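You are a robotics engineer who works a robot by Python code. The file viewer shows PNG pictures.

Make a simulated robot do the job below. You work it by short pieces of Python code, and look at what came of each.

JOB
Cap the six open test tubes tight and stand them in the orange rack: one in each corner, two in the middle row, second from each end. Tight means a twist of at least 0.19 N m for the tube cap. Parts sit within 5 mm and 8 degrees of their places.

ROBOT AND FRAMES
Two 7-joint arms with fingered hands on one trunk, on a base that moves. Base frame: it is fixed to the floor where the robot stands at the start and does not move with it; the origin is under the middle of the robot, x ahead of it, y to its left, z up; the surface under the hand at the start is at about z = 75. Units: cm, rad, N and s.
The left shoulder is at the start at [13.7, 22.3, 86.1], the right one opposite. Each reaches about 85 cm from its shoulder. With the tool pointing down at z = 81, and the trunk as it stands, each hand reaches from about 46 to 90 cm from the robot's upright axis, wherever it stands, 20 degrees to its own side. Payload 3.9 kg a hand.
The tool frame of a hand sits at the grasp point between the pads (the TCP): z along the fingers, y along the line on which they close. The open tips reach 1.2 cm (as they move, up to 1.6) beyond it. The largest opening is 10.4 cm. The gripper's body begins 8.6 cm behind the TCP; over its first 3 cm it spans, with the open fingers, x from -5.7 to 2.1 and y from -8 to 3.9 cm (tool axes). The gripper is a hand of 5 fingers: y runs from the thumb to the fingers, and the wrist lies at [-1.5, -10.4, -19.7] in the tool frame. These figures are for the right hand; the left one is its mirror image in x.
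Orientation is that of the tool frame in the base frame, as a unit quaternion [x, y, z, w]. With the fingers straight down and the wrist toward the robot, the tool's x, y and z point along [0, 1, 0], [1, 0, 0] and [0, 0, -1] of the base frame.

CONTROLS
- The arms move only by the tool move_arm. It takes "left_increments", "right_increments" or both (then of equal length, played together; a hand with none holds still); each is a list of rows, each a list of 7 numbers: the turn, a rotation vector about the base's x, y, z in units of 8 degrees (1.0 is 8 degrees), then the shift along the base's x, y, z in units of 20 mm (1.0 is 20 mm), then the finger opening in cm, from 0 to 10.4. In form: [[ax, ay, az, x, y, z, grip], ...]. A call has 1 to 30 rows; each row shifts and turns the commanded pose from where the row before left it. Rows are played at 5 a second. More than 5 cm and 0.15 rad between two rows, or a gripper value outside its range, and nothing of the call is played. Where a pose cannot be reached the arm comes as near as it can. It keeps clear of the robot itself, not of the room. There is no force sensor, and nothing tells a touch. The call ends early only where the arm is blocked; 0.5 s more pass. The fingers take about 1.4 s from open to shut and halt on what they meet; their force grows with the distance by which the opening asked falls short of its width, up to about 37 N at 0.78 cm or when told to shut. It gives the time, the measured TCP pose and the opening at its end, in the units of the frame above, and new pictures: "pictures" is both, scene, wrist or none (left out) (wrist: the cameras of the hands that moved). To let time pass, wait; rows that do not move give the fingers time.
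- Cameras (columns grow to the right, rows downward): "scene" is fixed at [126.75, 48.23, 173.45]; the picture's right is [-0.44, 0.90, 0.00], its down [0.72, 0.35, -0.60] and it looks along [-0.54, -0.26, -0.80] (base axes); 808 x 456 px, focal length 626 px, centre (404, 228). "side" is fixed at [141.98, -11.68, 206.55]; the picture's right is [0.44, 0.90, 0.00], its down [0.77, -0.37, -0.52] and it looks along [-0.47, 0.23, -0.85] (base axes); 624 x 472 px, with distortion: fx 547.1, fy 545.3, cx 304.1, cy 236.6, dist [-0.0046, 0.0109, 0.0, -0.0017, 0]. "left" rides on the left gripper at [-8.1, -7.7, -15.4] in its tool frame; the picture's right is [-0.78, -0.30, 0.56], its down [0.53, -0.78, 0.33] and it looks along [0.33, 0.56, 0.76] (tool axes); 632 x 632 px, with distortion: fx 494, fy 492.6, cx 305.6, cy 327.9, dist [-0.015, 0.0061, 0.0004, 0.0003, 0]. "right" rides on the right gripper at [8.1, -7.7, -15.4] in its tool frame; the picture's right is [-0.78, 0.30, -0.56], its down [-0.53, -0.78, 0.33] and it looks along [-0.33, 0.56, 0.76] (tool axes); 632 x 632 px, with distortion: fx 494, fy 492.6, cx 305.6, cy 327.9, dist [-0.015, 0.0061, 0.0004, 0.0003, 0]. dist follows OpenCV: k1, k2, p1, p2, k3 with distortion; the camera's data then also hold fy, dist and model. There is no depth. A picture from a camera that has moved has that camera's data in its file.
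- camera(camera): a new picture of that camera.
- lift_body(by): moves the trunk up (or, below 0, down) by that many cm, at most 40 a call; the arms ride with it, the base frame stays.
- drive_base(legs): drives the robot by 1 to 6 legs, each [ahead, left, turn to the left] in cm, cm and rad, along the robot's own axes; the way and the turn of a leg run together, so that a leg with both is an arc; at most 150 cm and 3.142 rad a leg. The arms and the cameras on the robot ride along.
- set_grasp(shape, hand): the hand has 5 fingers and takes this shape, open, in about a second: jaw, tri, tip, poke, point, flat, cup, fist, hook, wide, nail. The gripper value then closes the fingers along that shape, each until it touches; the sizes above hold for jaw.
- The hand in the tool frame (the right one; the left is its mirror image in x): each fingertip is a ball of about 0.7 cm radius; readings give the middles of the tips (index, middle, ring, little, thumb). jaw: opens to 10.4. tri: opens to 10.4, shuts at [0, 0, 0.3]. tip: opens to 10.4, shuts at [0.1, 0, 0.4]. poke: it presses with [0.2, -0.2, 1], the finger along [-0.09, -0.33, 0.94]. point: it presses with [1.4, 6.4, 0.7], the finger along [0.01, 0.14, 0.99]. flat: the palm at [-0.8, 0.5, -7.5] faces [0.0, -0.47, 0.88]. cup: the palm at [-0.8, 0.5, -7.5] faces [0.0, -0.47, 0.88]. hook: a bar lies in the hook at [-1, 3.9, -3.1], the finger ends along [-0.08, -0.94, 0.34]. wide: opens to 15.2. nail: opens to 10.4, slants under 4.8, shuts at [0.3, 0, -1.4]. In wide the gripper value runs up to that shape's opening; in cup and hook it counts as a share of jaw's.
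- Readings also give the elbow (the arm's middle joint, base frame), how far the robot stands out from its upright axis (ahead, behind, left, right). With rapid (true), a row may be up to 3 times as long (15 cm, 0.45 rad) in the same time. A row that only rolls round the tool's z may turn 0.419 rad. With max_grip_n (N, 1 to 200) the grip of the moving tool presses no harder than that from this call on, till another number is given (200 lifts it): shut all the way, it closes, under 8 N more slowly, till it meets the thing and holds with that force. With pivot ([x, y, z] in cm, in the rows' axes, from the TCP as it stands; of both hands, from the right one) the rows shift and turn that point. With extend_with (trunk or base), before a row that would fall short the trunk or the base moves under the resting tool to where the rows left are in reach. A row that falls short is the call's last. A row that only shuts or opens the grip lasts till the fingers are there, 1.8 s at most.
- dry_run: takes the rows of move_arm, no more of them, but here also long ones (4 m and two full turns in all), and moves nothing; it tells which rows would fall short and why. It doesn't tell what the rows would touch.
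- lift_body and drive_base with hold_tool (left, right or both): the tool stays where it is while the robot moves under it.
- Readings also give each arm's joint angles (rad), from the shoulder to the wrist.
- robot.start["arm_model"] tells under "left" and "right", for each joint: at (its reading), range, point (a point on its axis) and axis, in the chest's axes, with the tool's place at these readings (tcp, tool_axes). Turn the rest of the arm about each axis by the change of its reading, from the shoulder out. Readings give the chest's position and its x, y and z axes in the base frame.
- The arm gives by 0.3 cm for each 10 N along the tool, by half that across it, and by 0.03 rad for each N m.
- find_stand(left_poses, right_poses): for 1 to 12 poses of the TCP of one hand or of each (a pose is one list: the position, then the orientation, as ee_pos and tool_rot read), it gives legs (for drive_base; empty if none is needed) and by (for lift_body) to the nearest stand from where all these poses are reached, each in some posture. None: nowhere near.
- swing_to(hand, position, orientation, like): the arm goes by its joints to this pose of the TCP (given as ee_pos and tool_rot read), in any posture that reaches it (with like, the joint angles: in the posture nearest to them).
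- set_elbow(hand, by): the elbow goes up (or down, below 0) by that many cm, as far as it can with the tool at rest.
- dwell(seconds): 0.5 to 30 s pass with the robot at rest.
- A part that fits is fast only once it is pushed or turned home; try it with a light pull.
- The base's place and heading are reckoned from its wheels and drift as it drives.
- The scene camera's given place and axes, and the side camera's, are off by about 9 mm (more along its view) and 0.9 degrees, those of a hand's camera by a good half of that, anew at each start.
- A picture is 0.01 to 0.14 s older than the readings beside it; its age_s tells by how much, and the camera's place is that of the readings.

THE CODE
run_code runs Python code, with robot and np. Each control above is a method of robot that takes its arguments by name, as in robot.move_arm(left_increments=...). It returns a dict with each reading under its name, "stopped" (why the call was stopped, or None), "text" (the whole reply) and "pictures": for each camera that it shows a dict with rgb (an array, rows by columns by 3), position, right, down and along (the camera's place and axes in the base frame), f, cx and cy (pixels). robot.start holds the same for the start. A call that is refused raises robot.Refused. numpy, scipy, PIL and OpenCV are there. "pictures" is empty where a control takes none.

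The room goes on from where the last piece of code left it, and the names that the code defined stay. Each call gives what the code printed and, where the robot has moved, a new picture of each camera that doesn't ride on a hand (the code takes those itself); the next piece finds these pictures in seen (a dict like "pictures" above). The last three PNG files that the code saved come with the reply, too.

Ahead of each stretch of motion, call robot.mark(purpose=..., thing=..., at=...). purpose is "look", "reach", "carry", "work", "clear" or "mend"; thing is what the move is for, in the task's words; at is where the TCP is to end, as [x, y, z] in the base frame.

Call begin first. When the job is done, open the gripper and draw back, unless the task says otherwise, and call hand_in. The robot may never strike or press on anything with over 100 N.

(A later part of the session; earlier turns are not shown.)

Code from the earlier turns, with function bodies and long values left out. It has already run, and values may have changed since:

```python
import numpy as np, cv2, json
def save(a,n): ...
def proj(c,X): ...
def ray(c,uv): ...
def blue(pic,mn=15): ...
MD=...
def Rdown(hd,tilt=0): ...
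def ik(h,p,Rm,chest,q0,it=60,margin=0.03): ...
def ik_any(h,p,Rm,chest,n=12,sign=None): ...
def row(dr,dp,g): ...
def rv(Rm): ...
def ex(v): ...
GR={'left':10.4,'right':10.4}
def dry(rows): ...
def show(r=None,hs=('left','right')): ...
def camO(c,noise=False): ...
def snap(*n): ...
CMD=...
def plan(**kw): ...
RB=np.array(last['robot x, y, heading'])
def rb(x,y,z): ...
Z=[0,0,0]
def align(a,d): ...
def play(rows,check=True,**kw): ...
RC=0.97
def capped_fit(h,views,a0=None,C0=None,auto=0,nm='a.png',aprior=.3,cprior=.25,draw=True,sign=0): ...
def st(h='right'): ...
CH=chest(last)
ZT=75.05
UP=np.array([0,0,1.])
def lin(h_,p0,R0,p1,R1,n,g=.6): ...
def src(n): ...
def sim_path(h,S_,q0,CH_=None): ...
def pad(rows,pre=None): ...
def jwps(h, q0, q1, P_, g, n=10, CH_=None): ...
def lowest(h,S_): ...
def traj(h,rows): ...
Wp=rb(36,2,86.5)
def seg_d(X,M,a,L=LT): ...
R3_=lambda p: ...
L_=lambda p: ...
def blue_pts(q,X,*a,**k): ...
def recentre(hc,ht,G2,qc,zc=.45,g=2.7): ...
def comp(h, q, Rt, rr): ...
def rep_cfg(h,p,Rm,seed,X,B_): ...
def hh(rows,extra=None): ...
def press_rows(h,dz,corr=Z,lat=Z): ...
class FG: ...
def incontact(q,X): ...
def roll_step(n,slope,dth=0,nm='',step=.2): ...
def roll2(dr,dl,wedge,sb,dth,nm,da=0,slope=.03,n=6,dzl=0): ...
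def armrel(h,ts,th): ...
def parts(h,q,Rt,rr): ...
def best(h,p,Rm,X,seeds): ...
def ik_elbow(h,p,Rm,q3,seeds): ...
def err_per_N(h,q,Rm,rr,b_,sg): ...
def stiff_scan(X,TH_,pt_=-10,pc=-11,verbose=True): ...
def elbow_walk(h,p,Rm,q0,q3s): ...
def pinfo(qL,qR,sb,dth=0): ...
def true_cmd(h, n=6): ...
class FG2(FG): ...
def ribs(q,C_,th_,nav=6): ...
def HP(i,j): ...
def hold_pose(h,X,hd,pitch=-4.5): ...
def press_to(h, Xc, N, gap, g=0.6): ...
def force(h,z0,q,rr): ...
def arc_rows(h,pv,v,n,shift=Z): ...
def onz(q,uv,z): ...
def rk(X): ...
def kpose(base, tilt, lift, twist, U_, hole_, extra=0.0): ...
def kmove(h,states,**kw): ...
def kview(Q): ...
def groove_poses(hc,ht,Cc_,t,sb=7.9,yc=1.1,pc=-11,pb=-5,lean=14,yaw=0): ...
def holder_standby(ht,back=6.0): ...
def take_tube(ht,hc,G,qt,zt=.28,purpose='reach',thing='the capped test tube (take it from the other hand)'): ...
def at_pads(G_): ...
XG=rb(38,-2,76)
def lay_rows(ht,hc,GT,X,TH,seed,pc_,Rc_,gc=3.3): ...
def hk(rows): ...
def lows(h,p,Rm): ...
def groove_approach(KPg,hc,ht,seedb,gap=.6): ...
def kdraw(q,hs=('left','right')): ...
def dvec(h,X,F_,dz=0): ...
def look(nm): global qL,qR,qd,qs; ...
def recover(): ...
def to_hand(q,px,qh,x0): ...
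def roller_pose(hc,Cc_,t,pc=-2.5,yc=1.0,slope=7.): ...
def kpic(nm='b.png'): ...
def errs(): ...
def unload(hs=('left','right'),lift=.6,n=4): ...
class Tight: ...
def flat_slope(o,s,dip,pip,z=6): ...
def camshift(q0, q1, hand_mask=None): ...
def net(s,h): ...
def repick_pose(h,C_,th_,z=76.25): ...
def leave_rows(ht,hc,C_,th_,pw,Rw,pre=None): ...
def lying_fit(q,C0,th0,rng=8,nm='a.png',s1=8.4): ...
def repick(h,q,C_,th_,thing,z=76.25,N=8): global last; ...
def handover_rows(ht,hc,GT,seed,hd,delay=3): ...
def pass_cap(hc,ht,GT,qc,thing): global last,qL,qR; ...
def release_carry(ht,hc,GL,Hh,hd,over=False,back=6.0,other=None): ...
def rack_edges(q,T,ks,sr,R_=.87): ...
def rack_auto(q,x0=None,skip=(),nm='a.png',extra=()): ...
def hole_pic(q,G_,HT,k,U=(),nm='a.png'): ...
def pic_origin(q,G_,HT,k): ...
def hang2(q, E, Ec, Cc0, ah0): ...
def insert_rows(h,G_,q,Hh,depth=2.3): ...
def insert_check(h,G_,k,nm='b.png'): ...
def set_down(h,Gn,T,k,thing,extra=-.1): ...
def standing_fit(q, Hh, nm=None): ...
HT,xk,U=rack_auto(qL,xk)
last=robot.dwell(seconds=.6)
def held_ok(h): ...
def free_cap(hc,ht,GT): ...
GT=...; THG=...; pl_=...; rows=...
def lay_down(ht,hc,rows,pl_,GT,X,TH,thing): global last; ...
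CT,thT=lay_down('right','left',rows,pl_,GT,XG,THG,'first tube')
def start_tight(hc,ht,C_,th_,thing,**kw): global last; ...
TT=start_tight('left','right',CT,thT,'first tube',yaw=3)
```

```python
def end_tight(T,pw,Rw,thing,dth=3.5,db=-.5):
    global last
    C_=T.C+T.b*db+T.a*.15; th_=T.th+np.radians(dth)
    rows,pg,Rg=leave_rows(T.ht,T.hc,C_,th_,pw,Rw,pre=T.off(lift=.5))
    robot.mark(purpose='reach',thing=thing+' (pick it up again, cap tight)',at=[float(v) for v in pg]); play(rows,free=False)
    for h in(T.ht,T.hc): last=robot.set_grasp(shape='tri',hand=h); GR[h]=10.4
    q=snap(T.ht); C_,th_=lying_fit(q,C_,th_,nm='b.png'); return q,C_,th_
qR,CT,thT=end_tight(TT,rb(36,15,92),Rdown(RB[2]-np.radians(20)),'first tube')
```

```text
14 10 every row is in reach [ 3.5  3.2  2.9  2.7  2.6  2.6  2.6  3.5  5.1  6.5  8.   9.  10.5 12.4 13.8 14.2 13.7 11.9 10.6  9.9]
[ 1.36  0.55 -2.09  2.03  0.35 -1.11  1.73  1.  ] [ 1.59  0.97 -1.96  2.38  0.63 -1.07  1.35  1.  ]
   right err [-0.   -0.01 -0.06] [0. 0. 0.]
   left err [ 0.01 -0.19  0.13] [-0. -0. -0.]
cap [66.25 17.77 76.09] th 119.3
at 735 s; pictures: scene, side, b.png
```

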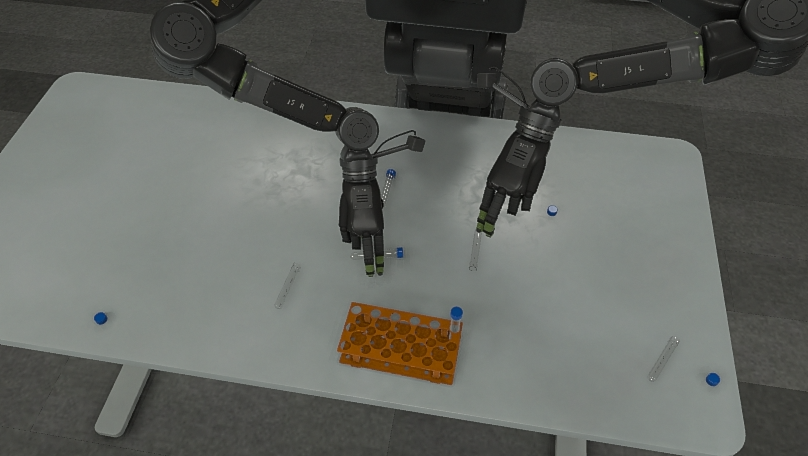

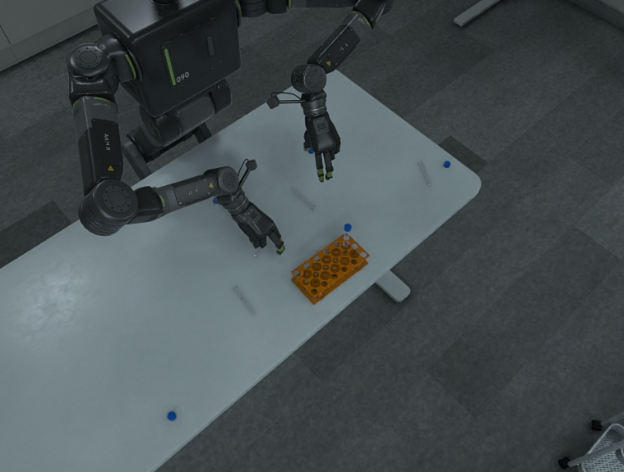

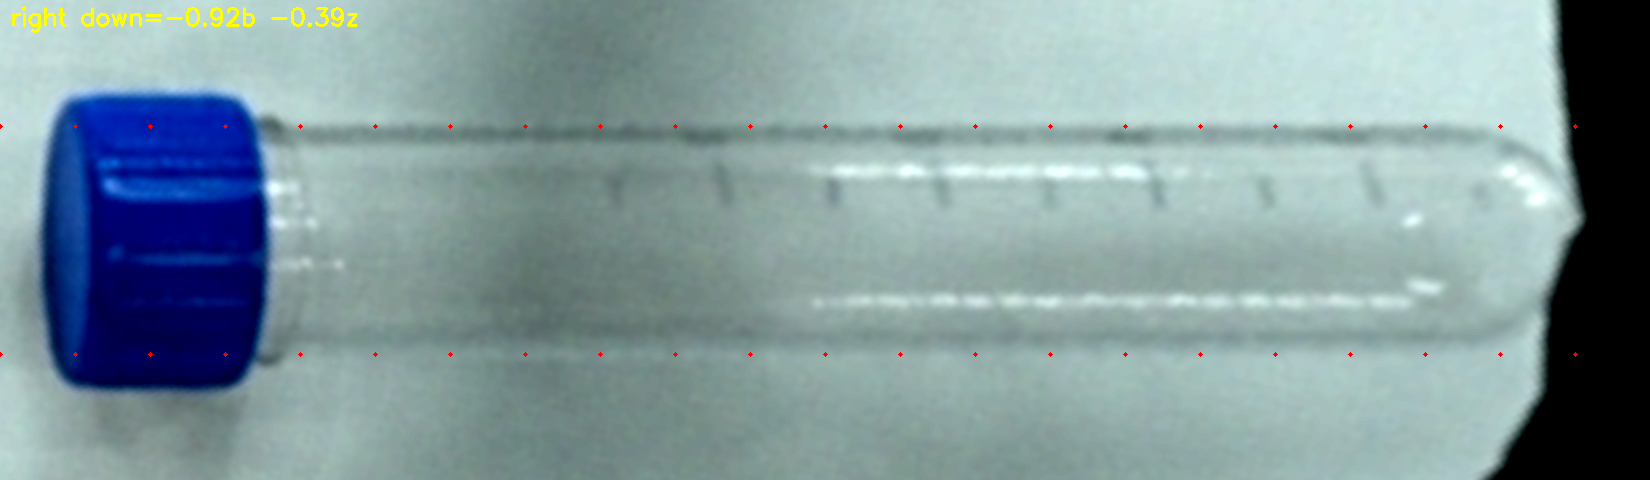

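```python
GT=repick('right',qR,CT,thT,'first tube, cap tight')
if held_ok('right') and at_pads(GT)[2]<.5:
    rows=handover_rows('right','left',GT,[.2,.7,-1.1,1.84,.95,.35,1.1],-45)
    robot.mark(purpose='carry',thing='first tube, upright to hand it over',at=[float(v) for v in Wp])
    play(rows); qL,qR=snap('left','right'); st('right'); print(last['right_joint angles'])
    GT=capped_fit('right',[(qR,None),(qL,None)],a0=GT['ah'],C0=GT['Cc'],cprior=.25,aprior=.05,auto=2,nm='b.png'); print(at_pads(GT))
    if np.abs(GT['off']).max()<.4: GL,G2=pass_cap('left','right',GT,qL,'cap of the first tube')
```

```text
right err [0.   0.13 0.  ] [ 0.  0. -0.]
   right err [-0.07  0.01 -0.12] [-0.    0.01 -0.  ]
   right err [-0.06 -0.03 -0.05] [ 0.  0. -0.]
   right w 1.15 I [0.77, 1.07, 0.41] M [-0.81, 1.19, 0.3] T [-0.01, -1.39, 0.35]
cap in hand [ 5.02 -0.22 -0.12] axis in hand [-1.    0.01  0.04] sd [0.04 0.08 0.17 0.01 0.01] 
  C [66.   17.67 78.81] a [-0.5   0.87  0.04] (87.9 deg off vertical) bottom [70.68  9.53 78.46] off [-0.01] cost 3.9/94
[ 0.   -0.16  0.06]
pad gap 2.52
[ 0.04  0.57 -0.87  1.83  1.07  0.16  0.88] True
16 9 every row is in reach [12.3 12.  11.9 12.2 13.  13.7 13.  12.4 11.8 10.6  8.8  7.2  5.8  4.4  2.8  1.9  2.   2.2] 77.63023380451693
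[ 1.69  0.61 -1.9   2.24  0.87 -0.93  1.11  1.  ]
   right err [ 0.01 -0.17  0.06] [-0. -0.  0.]
   left err [-0.12  0.01  0.02] [-0.  0.  0.]
   right w 1.16 I [0.77, 1.07, 0.41] M [-0.94, 1.13, 0.19] T [0.01, -1.43, 0.3]
[-0.066, 0.482, -0.705, 1.817, -0.065, 0.105, 1.923]
cap in hand [ 5.04 -0.15  0.07] axis in hand [-1.   -0.01  0.02] sd [0.03 0.06 0.12 0.01 0.01] 
  C [63.82 21.43 91.55] a [0.02 0.02 1.  ] (1.3 deg off vertical) bottom [63.68 21.28 82.15] off [-0.04 -0.16 -0.07 -0.05 -0.15] cost 8.4/162
[ 0.   -0.18  0.19]
   left err [ 0.07 -0.1   0.  ] [ 0.01  0.   -0.  ]
cap in hand [ 5.   -0.13 -0.03] axis in hand [-1.   -0.    0.06] sd [0.02 0.04 0.08 0.01 0.  ] 
  C [63.85 21.36 91.48] a [ 0.02 -0.02  1.  ] (1.4 deg off vertical) bottom [63.7  21.53 82.08] off [-0.05 -0.04 -0.01 -0.02 -0.21] cost 20.8/201
cap in the taking hand [-0.21  0.11  0.58] [-0.03  0.01 -1.  ]
   left err [ 0.08 -0.08  0.  ] [ 0.01  0.   -0.  ]
   left w 1.26 I [-0.82, 1.39, 0.44] M [0.96, 1.04, 0.28] T [0.06, -1.46, 0.32]
   right w 1.08 I [0.77, 1.07, 0.41] M [-0.85, 1.11, 0.47] T [0.01, -1.43, 0.3]
cap in hand [-0.2   0.12  0.58] axis in hand [ 0.   -0.01  1.  ] sd [0.05 0.05 0.09 0.01 0.  ] 
  C [63.92 21.41 91.48] a [0.03 0.   1.  ] (1.5 deg off vertical) bottom [63.68 21.38 82.08] off [ 0.08  0.05  0.03 -0.33 -0.23] cost 12.7/100
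at 747 s; pictures: scene, side, b.png, a.png
```

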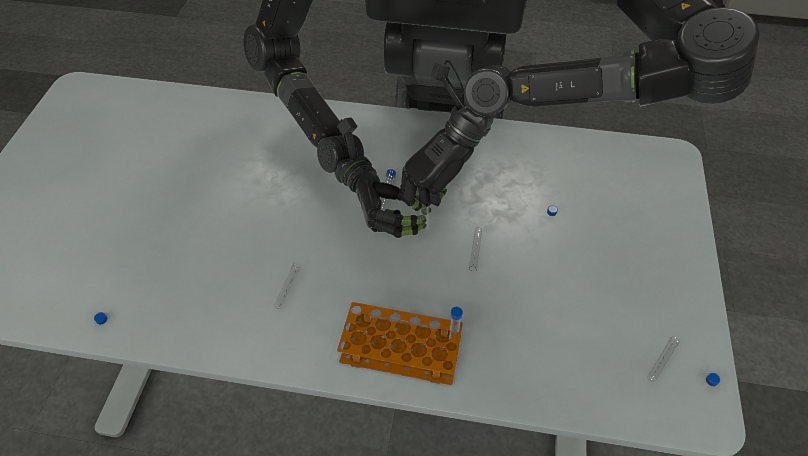

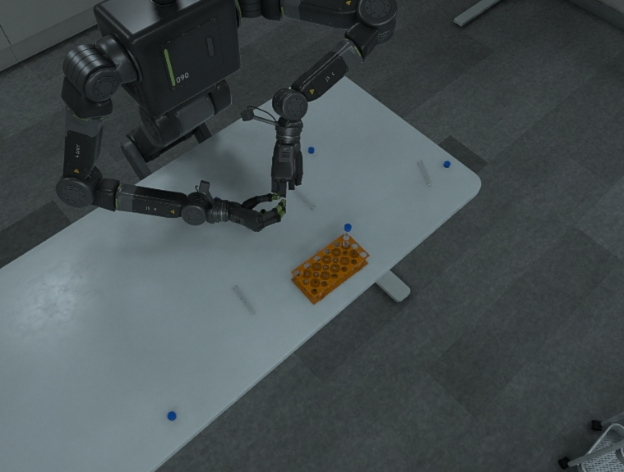

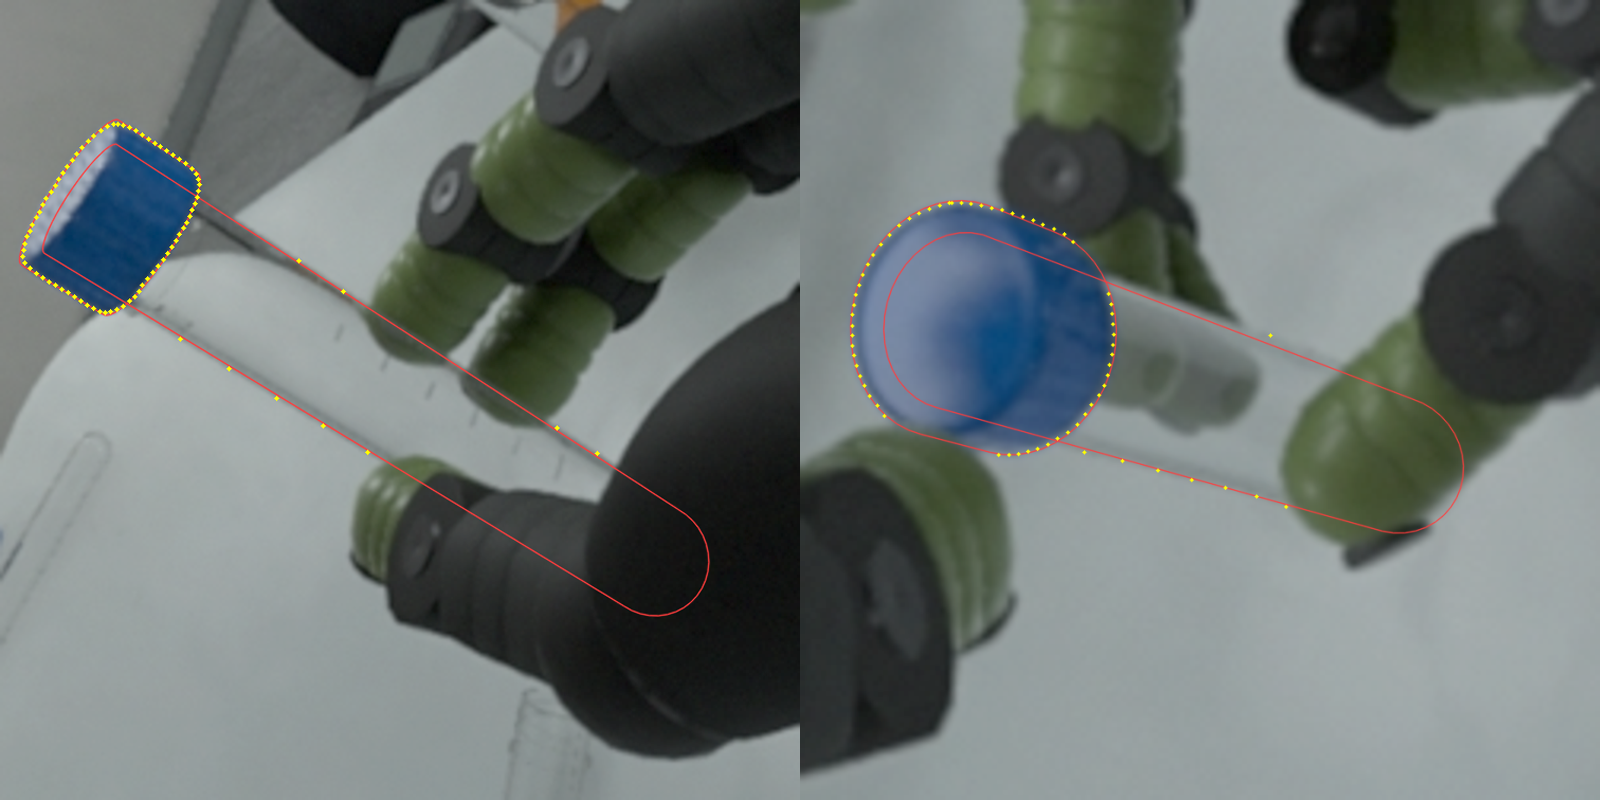

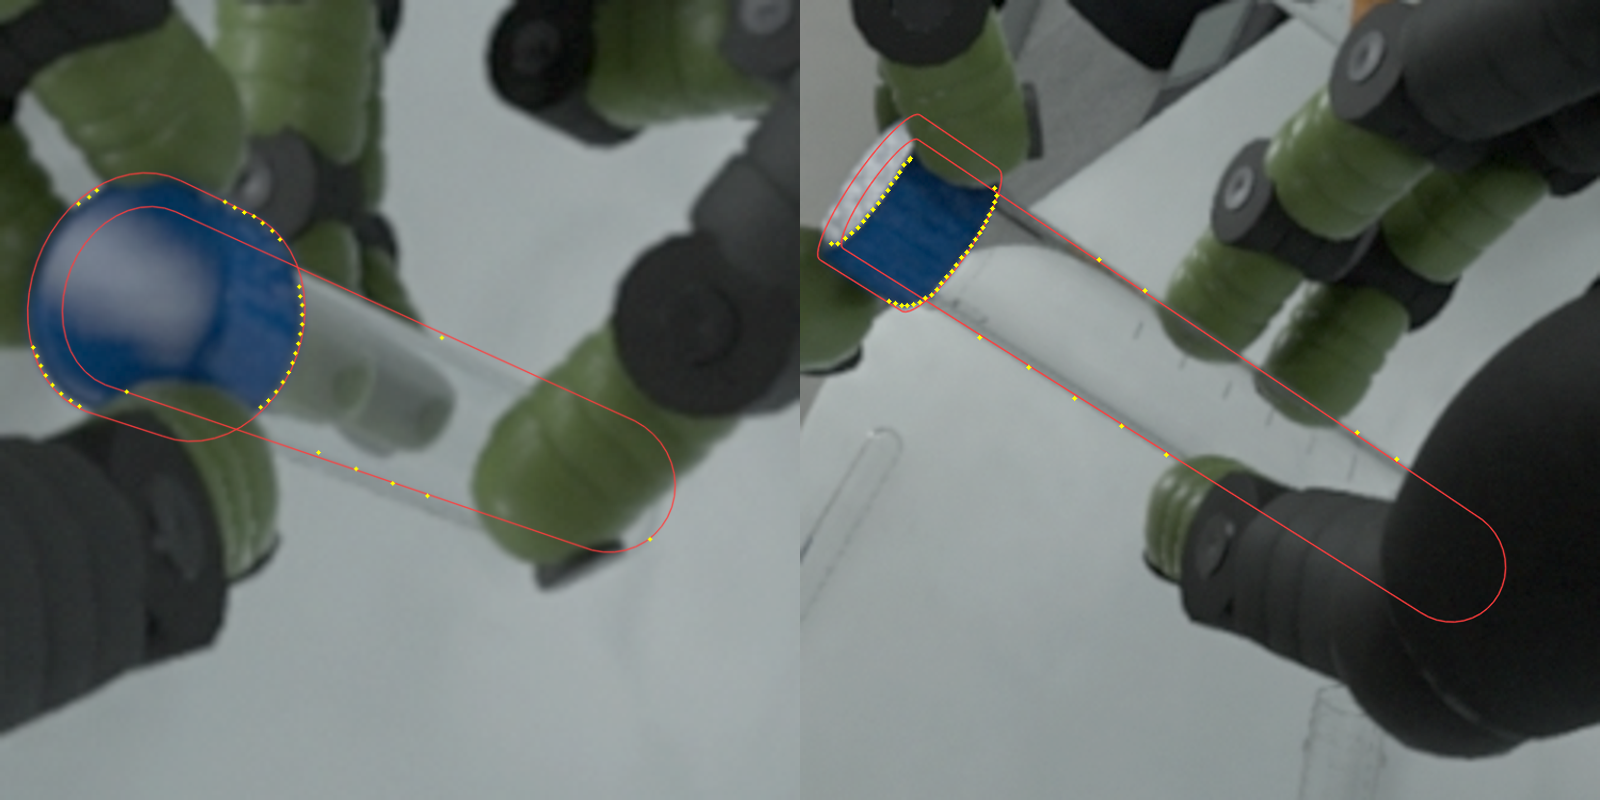

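```python
import linecache
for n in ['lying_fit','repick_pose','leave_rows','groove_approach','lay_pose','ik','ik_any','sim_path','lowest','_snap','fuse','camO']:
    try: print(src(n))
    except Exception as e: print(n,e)
qs,qd=snap('scene','side')
save(np.hstack([cv2.resize(qs['rgb'],None,fx=1.3,fy=1.3)[:590],cv2.resize(qd['rgb'],None,fx=1.25,fy=1.25)[:590]]),'a.png')
```

```text
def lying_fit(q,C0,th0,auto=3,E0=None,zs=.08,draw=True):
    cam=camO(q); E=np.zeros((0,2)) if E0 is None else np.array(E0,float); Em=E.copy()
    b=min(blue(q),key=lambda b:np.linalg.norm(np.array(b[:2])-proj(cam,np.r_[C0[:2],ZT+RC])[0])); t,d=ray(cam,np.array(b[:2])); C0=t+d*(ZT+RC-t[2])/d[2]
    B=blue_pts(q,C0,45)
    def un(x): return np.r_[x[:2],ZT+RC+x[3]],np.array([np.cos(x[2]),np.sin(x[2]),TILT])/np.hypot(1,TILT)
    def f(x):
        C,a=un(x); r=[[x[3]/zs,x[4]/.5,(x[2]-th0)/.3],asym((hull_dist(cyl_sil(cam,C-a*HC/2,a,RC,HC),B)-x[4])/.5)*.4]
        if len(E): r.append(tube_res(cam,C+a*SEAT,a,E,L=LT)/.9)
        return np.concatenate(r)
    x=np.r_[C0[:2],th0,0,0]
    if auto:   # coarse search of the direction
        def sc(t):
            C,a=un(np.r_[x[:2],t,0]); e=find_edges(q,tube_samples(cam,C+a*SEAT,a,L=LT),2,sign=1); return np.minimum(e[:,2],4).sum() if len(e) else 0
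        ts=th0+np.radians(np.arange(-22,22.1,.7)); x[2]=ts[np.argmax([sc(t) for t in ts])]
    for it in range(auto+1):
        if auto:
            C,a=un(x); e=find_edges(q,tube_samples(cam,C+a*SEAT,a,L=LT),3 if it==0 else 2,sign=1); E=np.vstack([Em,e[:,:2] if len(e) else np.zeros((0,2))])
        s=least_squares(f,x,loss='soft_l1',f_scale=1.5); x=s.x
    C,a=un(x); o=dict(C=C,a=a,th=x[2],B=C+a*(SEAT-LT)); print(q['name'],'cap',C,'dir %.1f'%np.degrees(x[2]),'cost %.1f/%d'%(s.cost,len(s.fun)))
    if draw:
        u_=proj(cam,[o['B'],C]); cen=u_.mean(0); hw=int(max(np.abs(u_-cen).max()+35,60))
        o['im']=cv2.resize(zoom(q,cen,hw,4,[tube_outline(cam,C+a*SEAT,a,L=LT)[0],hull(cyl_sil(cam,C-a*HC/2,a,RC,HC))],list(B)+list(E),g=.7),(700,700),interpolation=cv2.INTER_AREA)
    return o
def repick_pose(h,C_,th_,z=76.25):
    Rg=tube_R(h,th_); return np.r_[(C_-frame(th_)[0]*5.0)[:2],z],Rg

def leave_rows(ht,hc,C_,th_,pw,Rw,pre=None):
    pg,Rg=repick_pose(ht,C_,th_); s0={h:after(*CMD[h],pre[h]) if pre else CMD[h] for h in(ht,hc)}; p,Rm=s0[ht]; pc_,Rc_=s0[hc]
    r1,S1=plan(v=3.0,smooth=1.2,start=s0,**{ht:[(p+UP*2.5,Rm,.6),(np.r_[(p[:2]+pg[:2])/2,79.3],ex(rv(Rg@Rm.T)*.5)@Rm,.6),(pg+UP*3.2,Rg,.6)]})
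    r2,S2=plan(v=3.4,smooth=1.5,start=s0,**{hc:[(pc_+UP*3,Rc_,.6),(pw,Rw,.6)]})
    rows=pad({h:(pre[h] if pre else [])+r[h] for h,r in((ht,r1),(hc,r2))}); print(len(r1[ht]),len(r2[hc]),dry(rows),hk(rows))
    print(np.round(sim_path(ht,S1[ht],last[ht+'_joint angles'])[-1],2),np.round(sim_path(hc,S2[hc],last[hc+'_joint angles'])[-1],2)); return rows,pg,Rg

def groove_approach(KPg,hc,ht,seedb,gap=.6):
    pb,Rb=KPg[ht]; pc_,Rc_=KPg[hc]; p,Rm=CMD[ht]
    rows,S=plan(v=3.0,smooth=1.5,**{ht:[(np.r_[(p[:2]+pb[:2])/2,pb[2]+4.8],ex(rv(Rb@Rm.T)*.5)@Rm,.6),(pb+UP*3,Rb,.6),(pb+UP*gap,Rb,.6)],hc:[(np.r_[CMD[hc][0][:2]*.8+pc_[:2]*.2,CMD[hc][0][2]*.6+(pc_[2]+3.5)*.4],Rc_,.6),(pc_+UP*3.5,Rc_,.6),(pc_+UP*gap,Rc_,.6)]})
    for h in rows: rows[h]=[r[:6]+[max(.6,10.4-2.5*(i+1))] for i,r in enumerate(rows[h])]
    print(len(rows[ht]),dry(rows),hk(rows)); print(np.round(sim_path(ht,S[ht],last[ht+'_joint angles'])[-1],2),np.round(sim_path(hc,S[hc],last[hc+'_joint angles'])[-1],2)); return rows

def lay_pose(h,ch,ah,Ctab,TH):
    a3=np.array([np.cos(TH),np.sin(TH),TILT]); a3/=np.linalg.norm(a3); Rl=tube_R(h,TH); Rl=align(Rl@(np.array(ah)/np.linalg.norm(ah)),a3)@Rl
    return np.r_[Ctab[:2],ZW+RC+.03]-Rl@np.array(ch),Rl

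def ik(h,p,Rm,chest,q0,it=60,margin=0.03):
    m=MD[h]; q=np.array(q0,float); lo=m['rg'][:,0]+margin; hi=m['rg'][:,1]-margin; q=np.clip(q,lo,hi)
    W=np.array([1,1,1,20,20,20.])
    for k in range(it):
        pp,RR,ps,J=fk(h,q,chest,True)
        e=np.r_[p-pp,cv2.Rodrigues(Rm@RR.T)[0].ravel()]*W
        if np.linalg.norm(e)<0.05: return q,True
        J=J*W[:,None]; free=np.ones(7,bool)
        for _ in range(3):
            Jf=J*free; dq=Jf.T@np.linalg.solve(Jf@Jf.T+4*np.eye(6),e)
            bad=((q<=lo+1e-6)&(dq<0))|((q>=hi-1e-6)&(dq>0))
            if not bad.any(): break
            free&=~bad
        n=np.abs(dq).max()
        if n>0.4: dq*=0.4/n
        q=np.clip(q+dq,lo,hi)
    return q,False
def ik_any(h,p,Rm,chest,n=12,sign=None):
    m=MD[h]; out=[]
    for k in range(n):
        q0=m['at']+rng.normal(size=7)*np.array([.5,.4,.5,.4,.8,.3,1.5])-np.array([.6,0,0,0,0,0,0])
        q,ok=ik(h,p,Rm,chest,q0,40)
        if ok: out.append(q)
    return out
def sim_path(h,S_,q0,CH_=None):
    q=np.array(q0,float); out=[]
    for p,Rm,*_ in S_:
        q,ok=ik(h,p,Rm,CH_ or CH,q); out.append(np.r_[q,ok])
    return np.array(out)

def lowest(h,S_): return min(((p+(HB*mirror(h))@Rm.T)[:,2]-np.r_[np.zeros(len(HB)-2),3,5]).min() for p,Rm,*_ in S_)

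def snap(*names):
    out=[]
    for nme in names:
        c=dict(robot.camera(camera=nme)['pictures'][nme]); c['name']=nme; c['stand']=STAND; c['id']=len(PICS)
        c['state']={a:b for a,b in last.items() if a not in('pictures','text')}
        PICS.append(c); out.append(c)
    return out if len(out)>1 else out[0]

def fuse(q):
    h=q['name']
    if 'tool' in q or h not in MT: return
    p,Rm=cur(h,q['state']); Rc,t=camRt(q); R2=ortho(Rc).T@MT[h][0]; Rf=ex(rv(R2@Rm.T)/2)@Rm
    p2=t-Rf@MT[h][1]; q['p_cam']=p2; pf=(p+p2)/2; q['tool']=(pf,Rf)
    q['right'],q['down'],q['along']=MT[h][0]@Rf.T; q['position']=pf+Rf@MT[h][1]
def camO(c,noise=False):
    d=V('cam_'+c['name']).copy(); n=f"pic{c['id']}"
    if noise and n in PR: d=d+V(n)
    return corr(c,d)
at 747 s; pictures: a.png
```

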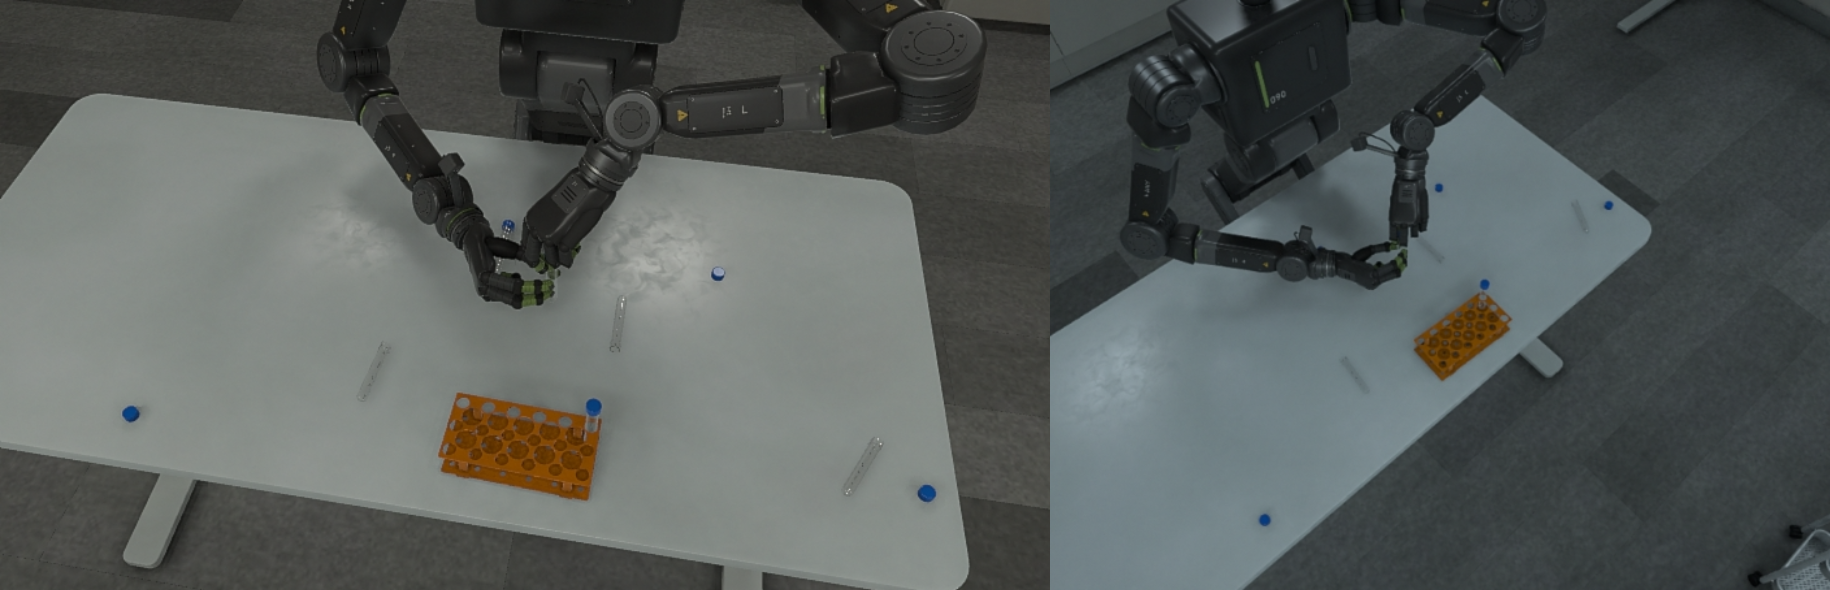

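```python
import inspect
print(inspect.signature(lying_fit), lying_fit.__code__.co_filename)
C4=np.array([48.7,7.7,76.]); th4=np.radians(191)
cam=camO(qs); b=min(blue(qs),key=lambda b:np.linalg.norm(np.array(b[:2])-proj(cam,C4)[0])); t_,d_=ray(cam,np.array(b[:2])); print(t_+d_*(ZT+RC-t_[2])/d_[2])
pg,Rg=repick_pose('right',C4,th4)
print(pg,np.degrees(np.arctan2(Rg[1,1],Rg[0,1])))
for sd in ([1.2,.55,-2.,1.95,.3,-1.1,1.9],last['right_joint angles']):
    print(ik('right',pg+UP*3,Rg,CH,sd,it=100))
for q_ in ik_any('right',pg,Rg,CH,n=25): print(np.round(q_,2))
print(MD['right']['rg'].T)
def rowto(h,p,Rm,g=3): p0,R0=CMD[h]; return lin(h,p0,R0,p,Rm,1,g)
print(robot.dry_run(right_increments=rowto('right',pg+UP*3,Rg))['text'])
```

```text
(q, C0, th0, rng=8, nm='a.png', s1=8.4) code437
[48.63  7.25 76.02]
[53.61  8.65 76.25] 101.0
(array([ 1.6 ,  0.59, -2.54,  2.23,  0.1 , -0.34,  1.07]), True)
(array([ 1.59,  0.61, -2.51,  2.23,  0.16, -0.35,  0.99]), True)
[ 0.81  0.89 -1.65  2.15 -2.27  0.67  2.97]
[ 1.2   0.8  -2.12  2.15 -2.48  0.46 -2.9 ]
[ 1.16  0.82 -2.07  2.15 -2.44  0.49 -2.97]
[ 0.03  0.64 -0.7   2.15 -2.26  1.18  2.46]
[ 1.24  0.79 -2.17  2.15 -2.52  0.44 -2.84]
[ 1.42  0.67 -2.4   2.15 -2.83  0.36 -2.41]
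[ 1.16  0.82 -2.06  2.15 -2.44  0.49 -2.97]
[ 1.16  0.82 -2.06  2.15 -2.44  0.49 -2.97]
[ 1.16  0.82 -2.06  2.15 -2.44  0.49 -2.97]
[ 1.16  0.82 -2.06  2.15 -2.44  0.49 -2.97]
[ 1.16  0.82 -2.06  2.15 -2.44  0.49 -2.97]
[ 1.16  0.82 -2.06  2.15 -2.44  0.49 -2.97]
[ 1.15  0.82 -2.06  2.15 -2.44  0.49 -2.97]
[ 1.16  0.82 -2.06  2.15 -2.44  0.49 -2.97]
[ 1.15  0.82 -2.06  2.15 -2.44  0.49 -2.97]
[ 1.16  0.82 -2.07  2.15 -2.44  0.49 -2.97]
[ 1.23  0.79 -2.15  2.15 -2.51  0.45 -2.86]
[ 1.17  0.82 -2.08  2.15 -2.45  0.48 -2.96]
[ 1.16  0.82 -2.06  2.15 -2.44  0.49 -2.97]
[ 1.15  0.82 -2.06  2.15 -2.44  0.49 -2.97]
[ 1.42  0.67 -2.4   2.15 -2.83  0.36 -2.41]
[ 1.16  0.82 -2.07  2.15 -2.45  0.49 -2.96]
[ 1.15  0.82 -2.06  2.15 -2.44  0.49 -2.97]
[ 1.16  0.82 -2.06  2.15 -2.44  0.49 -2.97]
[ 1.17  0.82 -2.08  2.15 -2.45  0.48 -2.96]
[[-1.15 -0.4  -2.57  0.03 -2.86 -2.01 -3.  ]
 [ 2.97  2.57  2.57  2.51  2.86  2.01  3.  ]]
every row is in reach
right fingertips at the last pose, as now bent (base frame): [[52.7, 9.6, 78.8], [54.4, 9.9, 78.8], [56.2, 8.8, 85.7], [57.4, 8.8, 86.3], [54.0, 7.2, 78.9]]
at 747 s; pictures: scene, side
```

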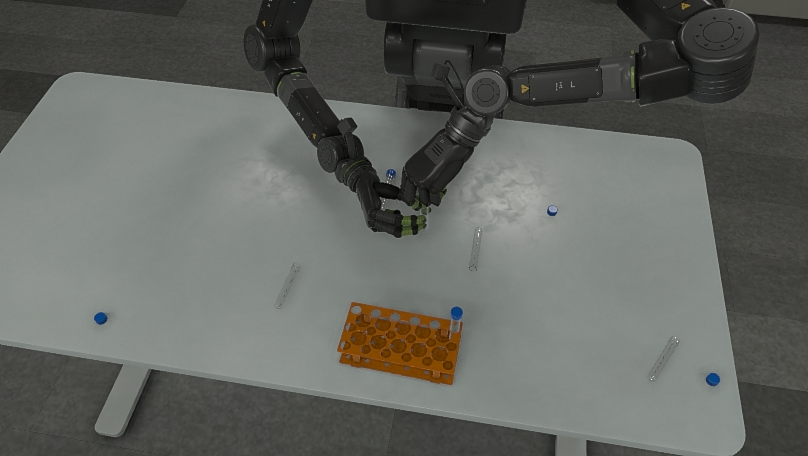

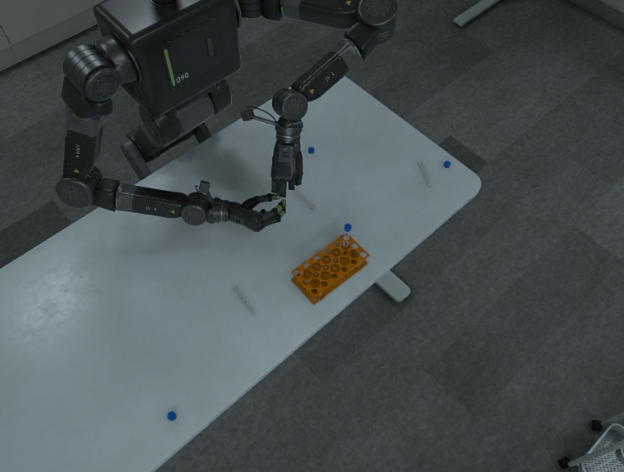

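```python
def release_carry2(ht,hc,GL,Hh,hd,via=(),back=6.0,other=None,delay=3):
    pr,Rr=CMD[ht]; p1=pr-Rr[:,2]*back; pl,Rl=CMD[hc]
    Rl2=Rdown(RB[2]+np.radians(hd)); Rl2=align(-Rl2@GL['ah'],UP*1.)@Rl2; tl=np.r_[Hh[:2],79.73+1.2]-Rl2@GL['Bh']
    wp=[(np.array(v,float),ex(rv(Rl2@Rl.T)*(i+1)/(len(via)+.5))@Rl,0) for i,v in enumerate(via)]
    r2,S2=plan(v=2.4,smooth=1.5,**{hc:wp+[(tl,Rl2,0)]}); r1=[row(Z,(p1-pr)*f,4.2) for f in(.15,.3,.33,.22)]
    if other: r1=r1+other((p1,Rr))
    rows=pad({ht:r1,**r2},{hc:delay}); print(len(r1),len(r2[hc]),dry(rows),hh(rows,(hc,GL['Cc'],GL['ah']))[2:],np.round(sim_path(hc,S2[hc],last[hc+'_joint angles'])[-1],2)); return rows,tl
def tube_clear(rows,h,G_,caps):
    o=[]
    for p_,R_ in traj(h,rows):
        B=p_+R_@G_['Bh']; o.append(min(np.linalg.norm(B[:2]-np.array(c[:2]))-1.75 if B[2]<86 else 9 for c in caps))
    return np.round(o,1)
C4=np.array([48.65,7.45,76.])
pg4,Rg4=repick_pose('right',C4,th4)
def to_T4(s0):
    q0,_=ik('right',*s0,CH,last['right_joint angles']); q1,ok=ik('right',pg4+UP*3.2,Rg4,CH,[1.2,.75,-2.1,2.2,.6,-.45,.3],it=100); print(np.round(q0,2),np.round(q1,2),ok)
    W=jwps('right',q0,q1,[s0[0],np.r_[(s0[0][:2]+pg4[:2])/2,85.5],pg4+UP*3.2],4.2)
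    r,S=plan(v=3.0,w=.13,start={'right':s0},right=[w[:3] for w in W[:-1]]+[(pg4+UP*3.2,Rg4,3.6)]); print('low',lowest('right',S['right']),np.round(sim_path('right',S['right'],q0)[[0,4,8,-1]],2)); return r['right']
Hh=HT((5,2)); print(Hh,HT((5,0)))
rows,tl=release_carry2('right','left',GL,Hh,-48,via=[(80.5,28.5,91.6)],other=to_T4)
print(tube_clear(rows,'left',GL,[HT((5,0))]))
```

```text
[85.31 35.58 79.53] [78.7  33.98 79.53]
[-0.13  0.63 -0.64  1.88 -0.02  0.18  1.97] [ 1.32  0.83 -2.16  2.24  0.69 -0.49  0.28] True
low 78.34999999999997 [[-0.13  0.63 -0.64  1.88 -0.02  0.18  1.97  1.  ]
 [ 0.05  0.88 -0.84  2.   -0.14  0.06  1.91  1.  ]
 [ 0.52  1.09 -1.35  2.14 -0.23 -0.09  1.8   1.  ]
 [ 1.61  0.61 -2.54  2.24  0.11 -0.34  1.04  1.  ]]
23 14 every row is in reach [ 1.6  3.2  4.1  4.9  6.5  8.7 10.8 13.  15.5 18.2 19.3 21.  22.9 25.1 26.9 28.  28.2 28.5 28.8 29.2 29.5 29.7] [ 1.55  0.5  -1.86  1.2   1.81 -0.63 -0.24  1.  ]
[17.9 17.9 17.9 17.9 16.9 14.9 12.9 11.   9.1  7.4  5.9  4.8  4.   3.1  2.9  3.6  4.5  5.1  5.1  5.1  5.1  5.1  5.1  5.1]
at 747 s; pictures: scene, side
```

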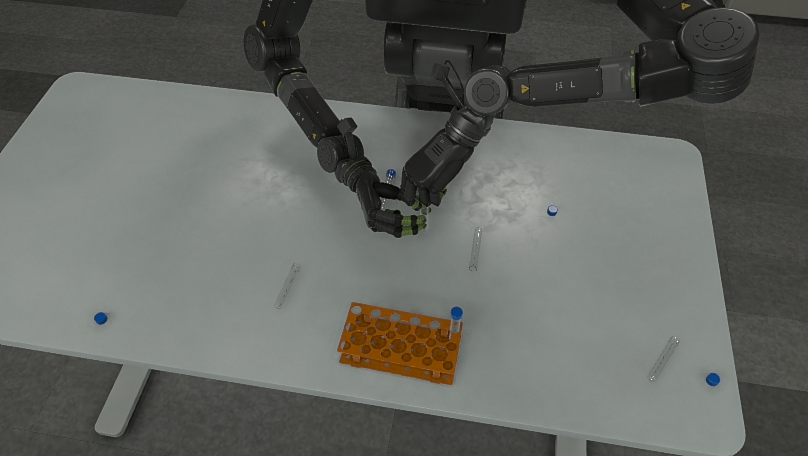

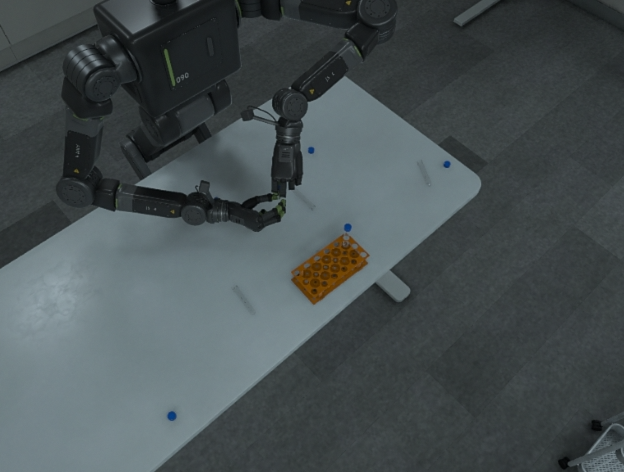

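```python
robot.mark(purpose='clear',thing='let go of the test tube (the other hand has its cap)',at=[float(v) for v in CMD['right'][0]])
play({'right':[row(Z,Z,4.2)]},free=False)
rows,tl=release_carry2('right','left',GL,Hh,-48,via=[(80.5,28.5,91.6)],other=to_T4)
robot.mark(purpose='carry',thing='the capped test tube to a corner hole of the orange rack',at=[float(v) for v in tl])
play(rows); st('left'); show()
q=snap('left'); HT,xk,U=rack_auto(q,xk)
G=capped_fit('left',[(q,None)],a0=GL['ah'],C0=GL['Cc'],cprior=.1,aprior=.04,auto=2,nm='b.png')
hole_pic(q,G,HT,(5,2),U)
```

```text
right err [ 0.01 -0.1   0.  ] [-0. -0.  0.]
[-0.13  0.63 -0.64  1.88 -0.02  0.18  1.97] [ 1.32  0.83 -2.16  2.24  0.69 -0.49  0.28] True
low 78.34999999999997 [[-0.13  0.63 -0.64  1.88 -0.02  0.18  1.97  1.  ]
 [ 0.05  0.88 -0.84  2.   -0.14  0.06  1.91  1.  ]
 [ 0.52  1.09 -1.35  2.14 -0.23 -0.09  1.8   1.  ]
 [ 1.61  0.61 -2.54  2.24  0.11 -0.34  1.04  1.  ]]
23 14 every row is in reach [ 1.6  3.2  4.1  4.9  6.5  8.7 10.8 13.  15.5 18.2 19.3 21.  22.9 25.1 26.9 28.  28.2 28.5 28.8 29.2 29.5 29.7] [ 1.55  0.5  -1.86  1.2   1.81 -0.63 -0.24  1.  ]
   right err [ 0.04  0.09 -0.24] [-0. -0.  0.]
   left err [-0.12 -0.07  0.07] [ 0. -0.  0.]
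   left w 1.09 I [-0.89, 1.4, 0.5] M [0.88, 1.03, 0.36] T [0.06, -1.46, 0.32]
t 754.6 stopped None chest [27.23, 9.96, 121.16]
left [85.19 35.75 90.98] x [ 0.55  0.84 -0.  ] z [ 0.01 -0.01 -1.  ] hd -33.2 w 1.09 
   q [1.555, 0.499, -1.866, 1.222, 1.787, -0.618, -0.213] elb [50.19, 53.6, 119.9] 
   tips [[-0.89, 1.4, 0.5], [0.88, 1.03, 0.36], [2.42, -0.38, -6.59], [3.66, -0.47, -7.02], [0.06, -1.46, 0.32]]
right [53.6   8.49 79.21] x [-0.98 -0.19 -0.  ] z [ 0. -0. -1.] hd 101.1 w 3.69 
   q [1.609, 0.593, -2.557, 2.236, 0.04, -0.351, 1.114] elb [68.06, -20.1, 120.02] 
   tips [[0.85, 2.54, 0.4], [-0.91, 2.47, 0.44], [-2.54, -0.7, -5.6], [-3.67, -0.75, -6.23], [-0.02, -2.57, 0.34]]
rack [ 0.49 -0.18 -0.16  0.01  0.87] n 474 median px 0.61
cap in hand [-0.29  0.12  0.57] axis in hand [ 0.03 -0.04  1.  ] sd [0.04 0.04 0.08 0.   0.  ] 
  C [85.24 35.49 90.43] a [ 0.01 -0.04  1.  ] (2.6 deg off vertical) bottom [85.16 35.9  81.04] off [-0.02] cost 6.0/66
at 755 s; pictures: scene, side, b.png, a.png
```

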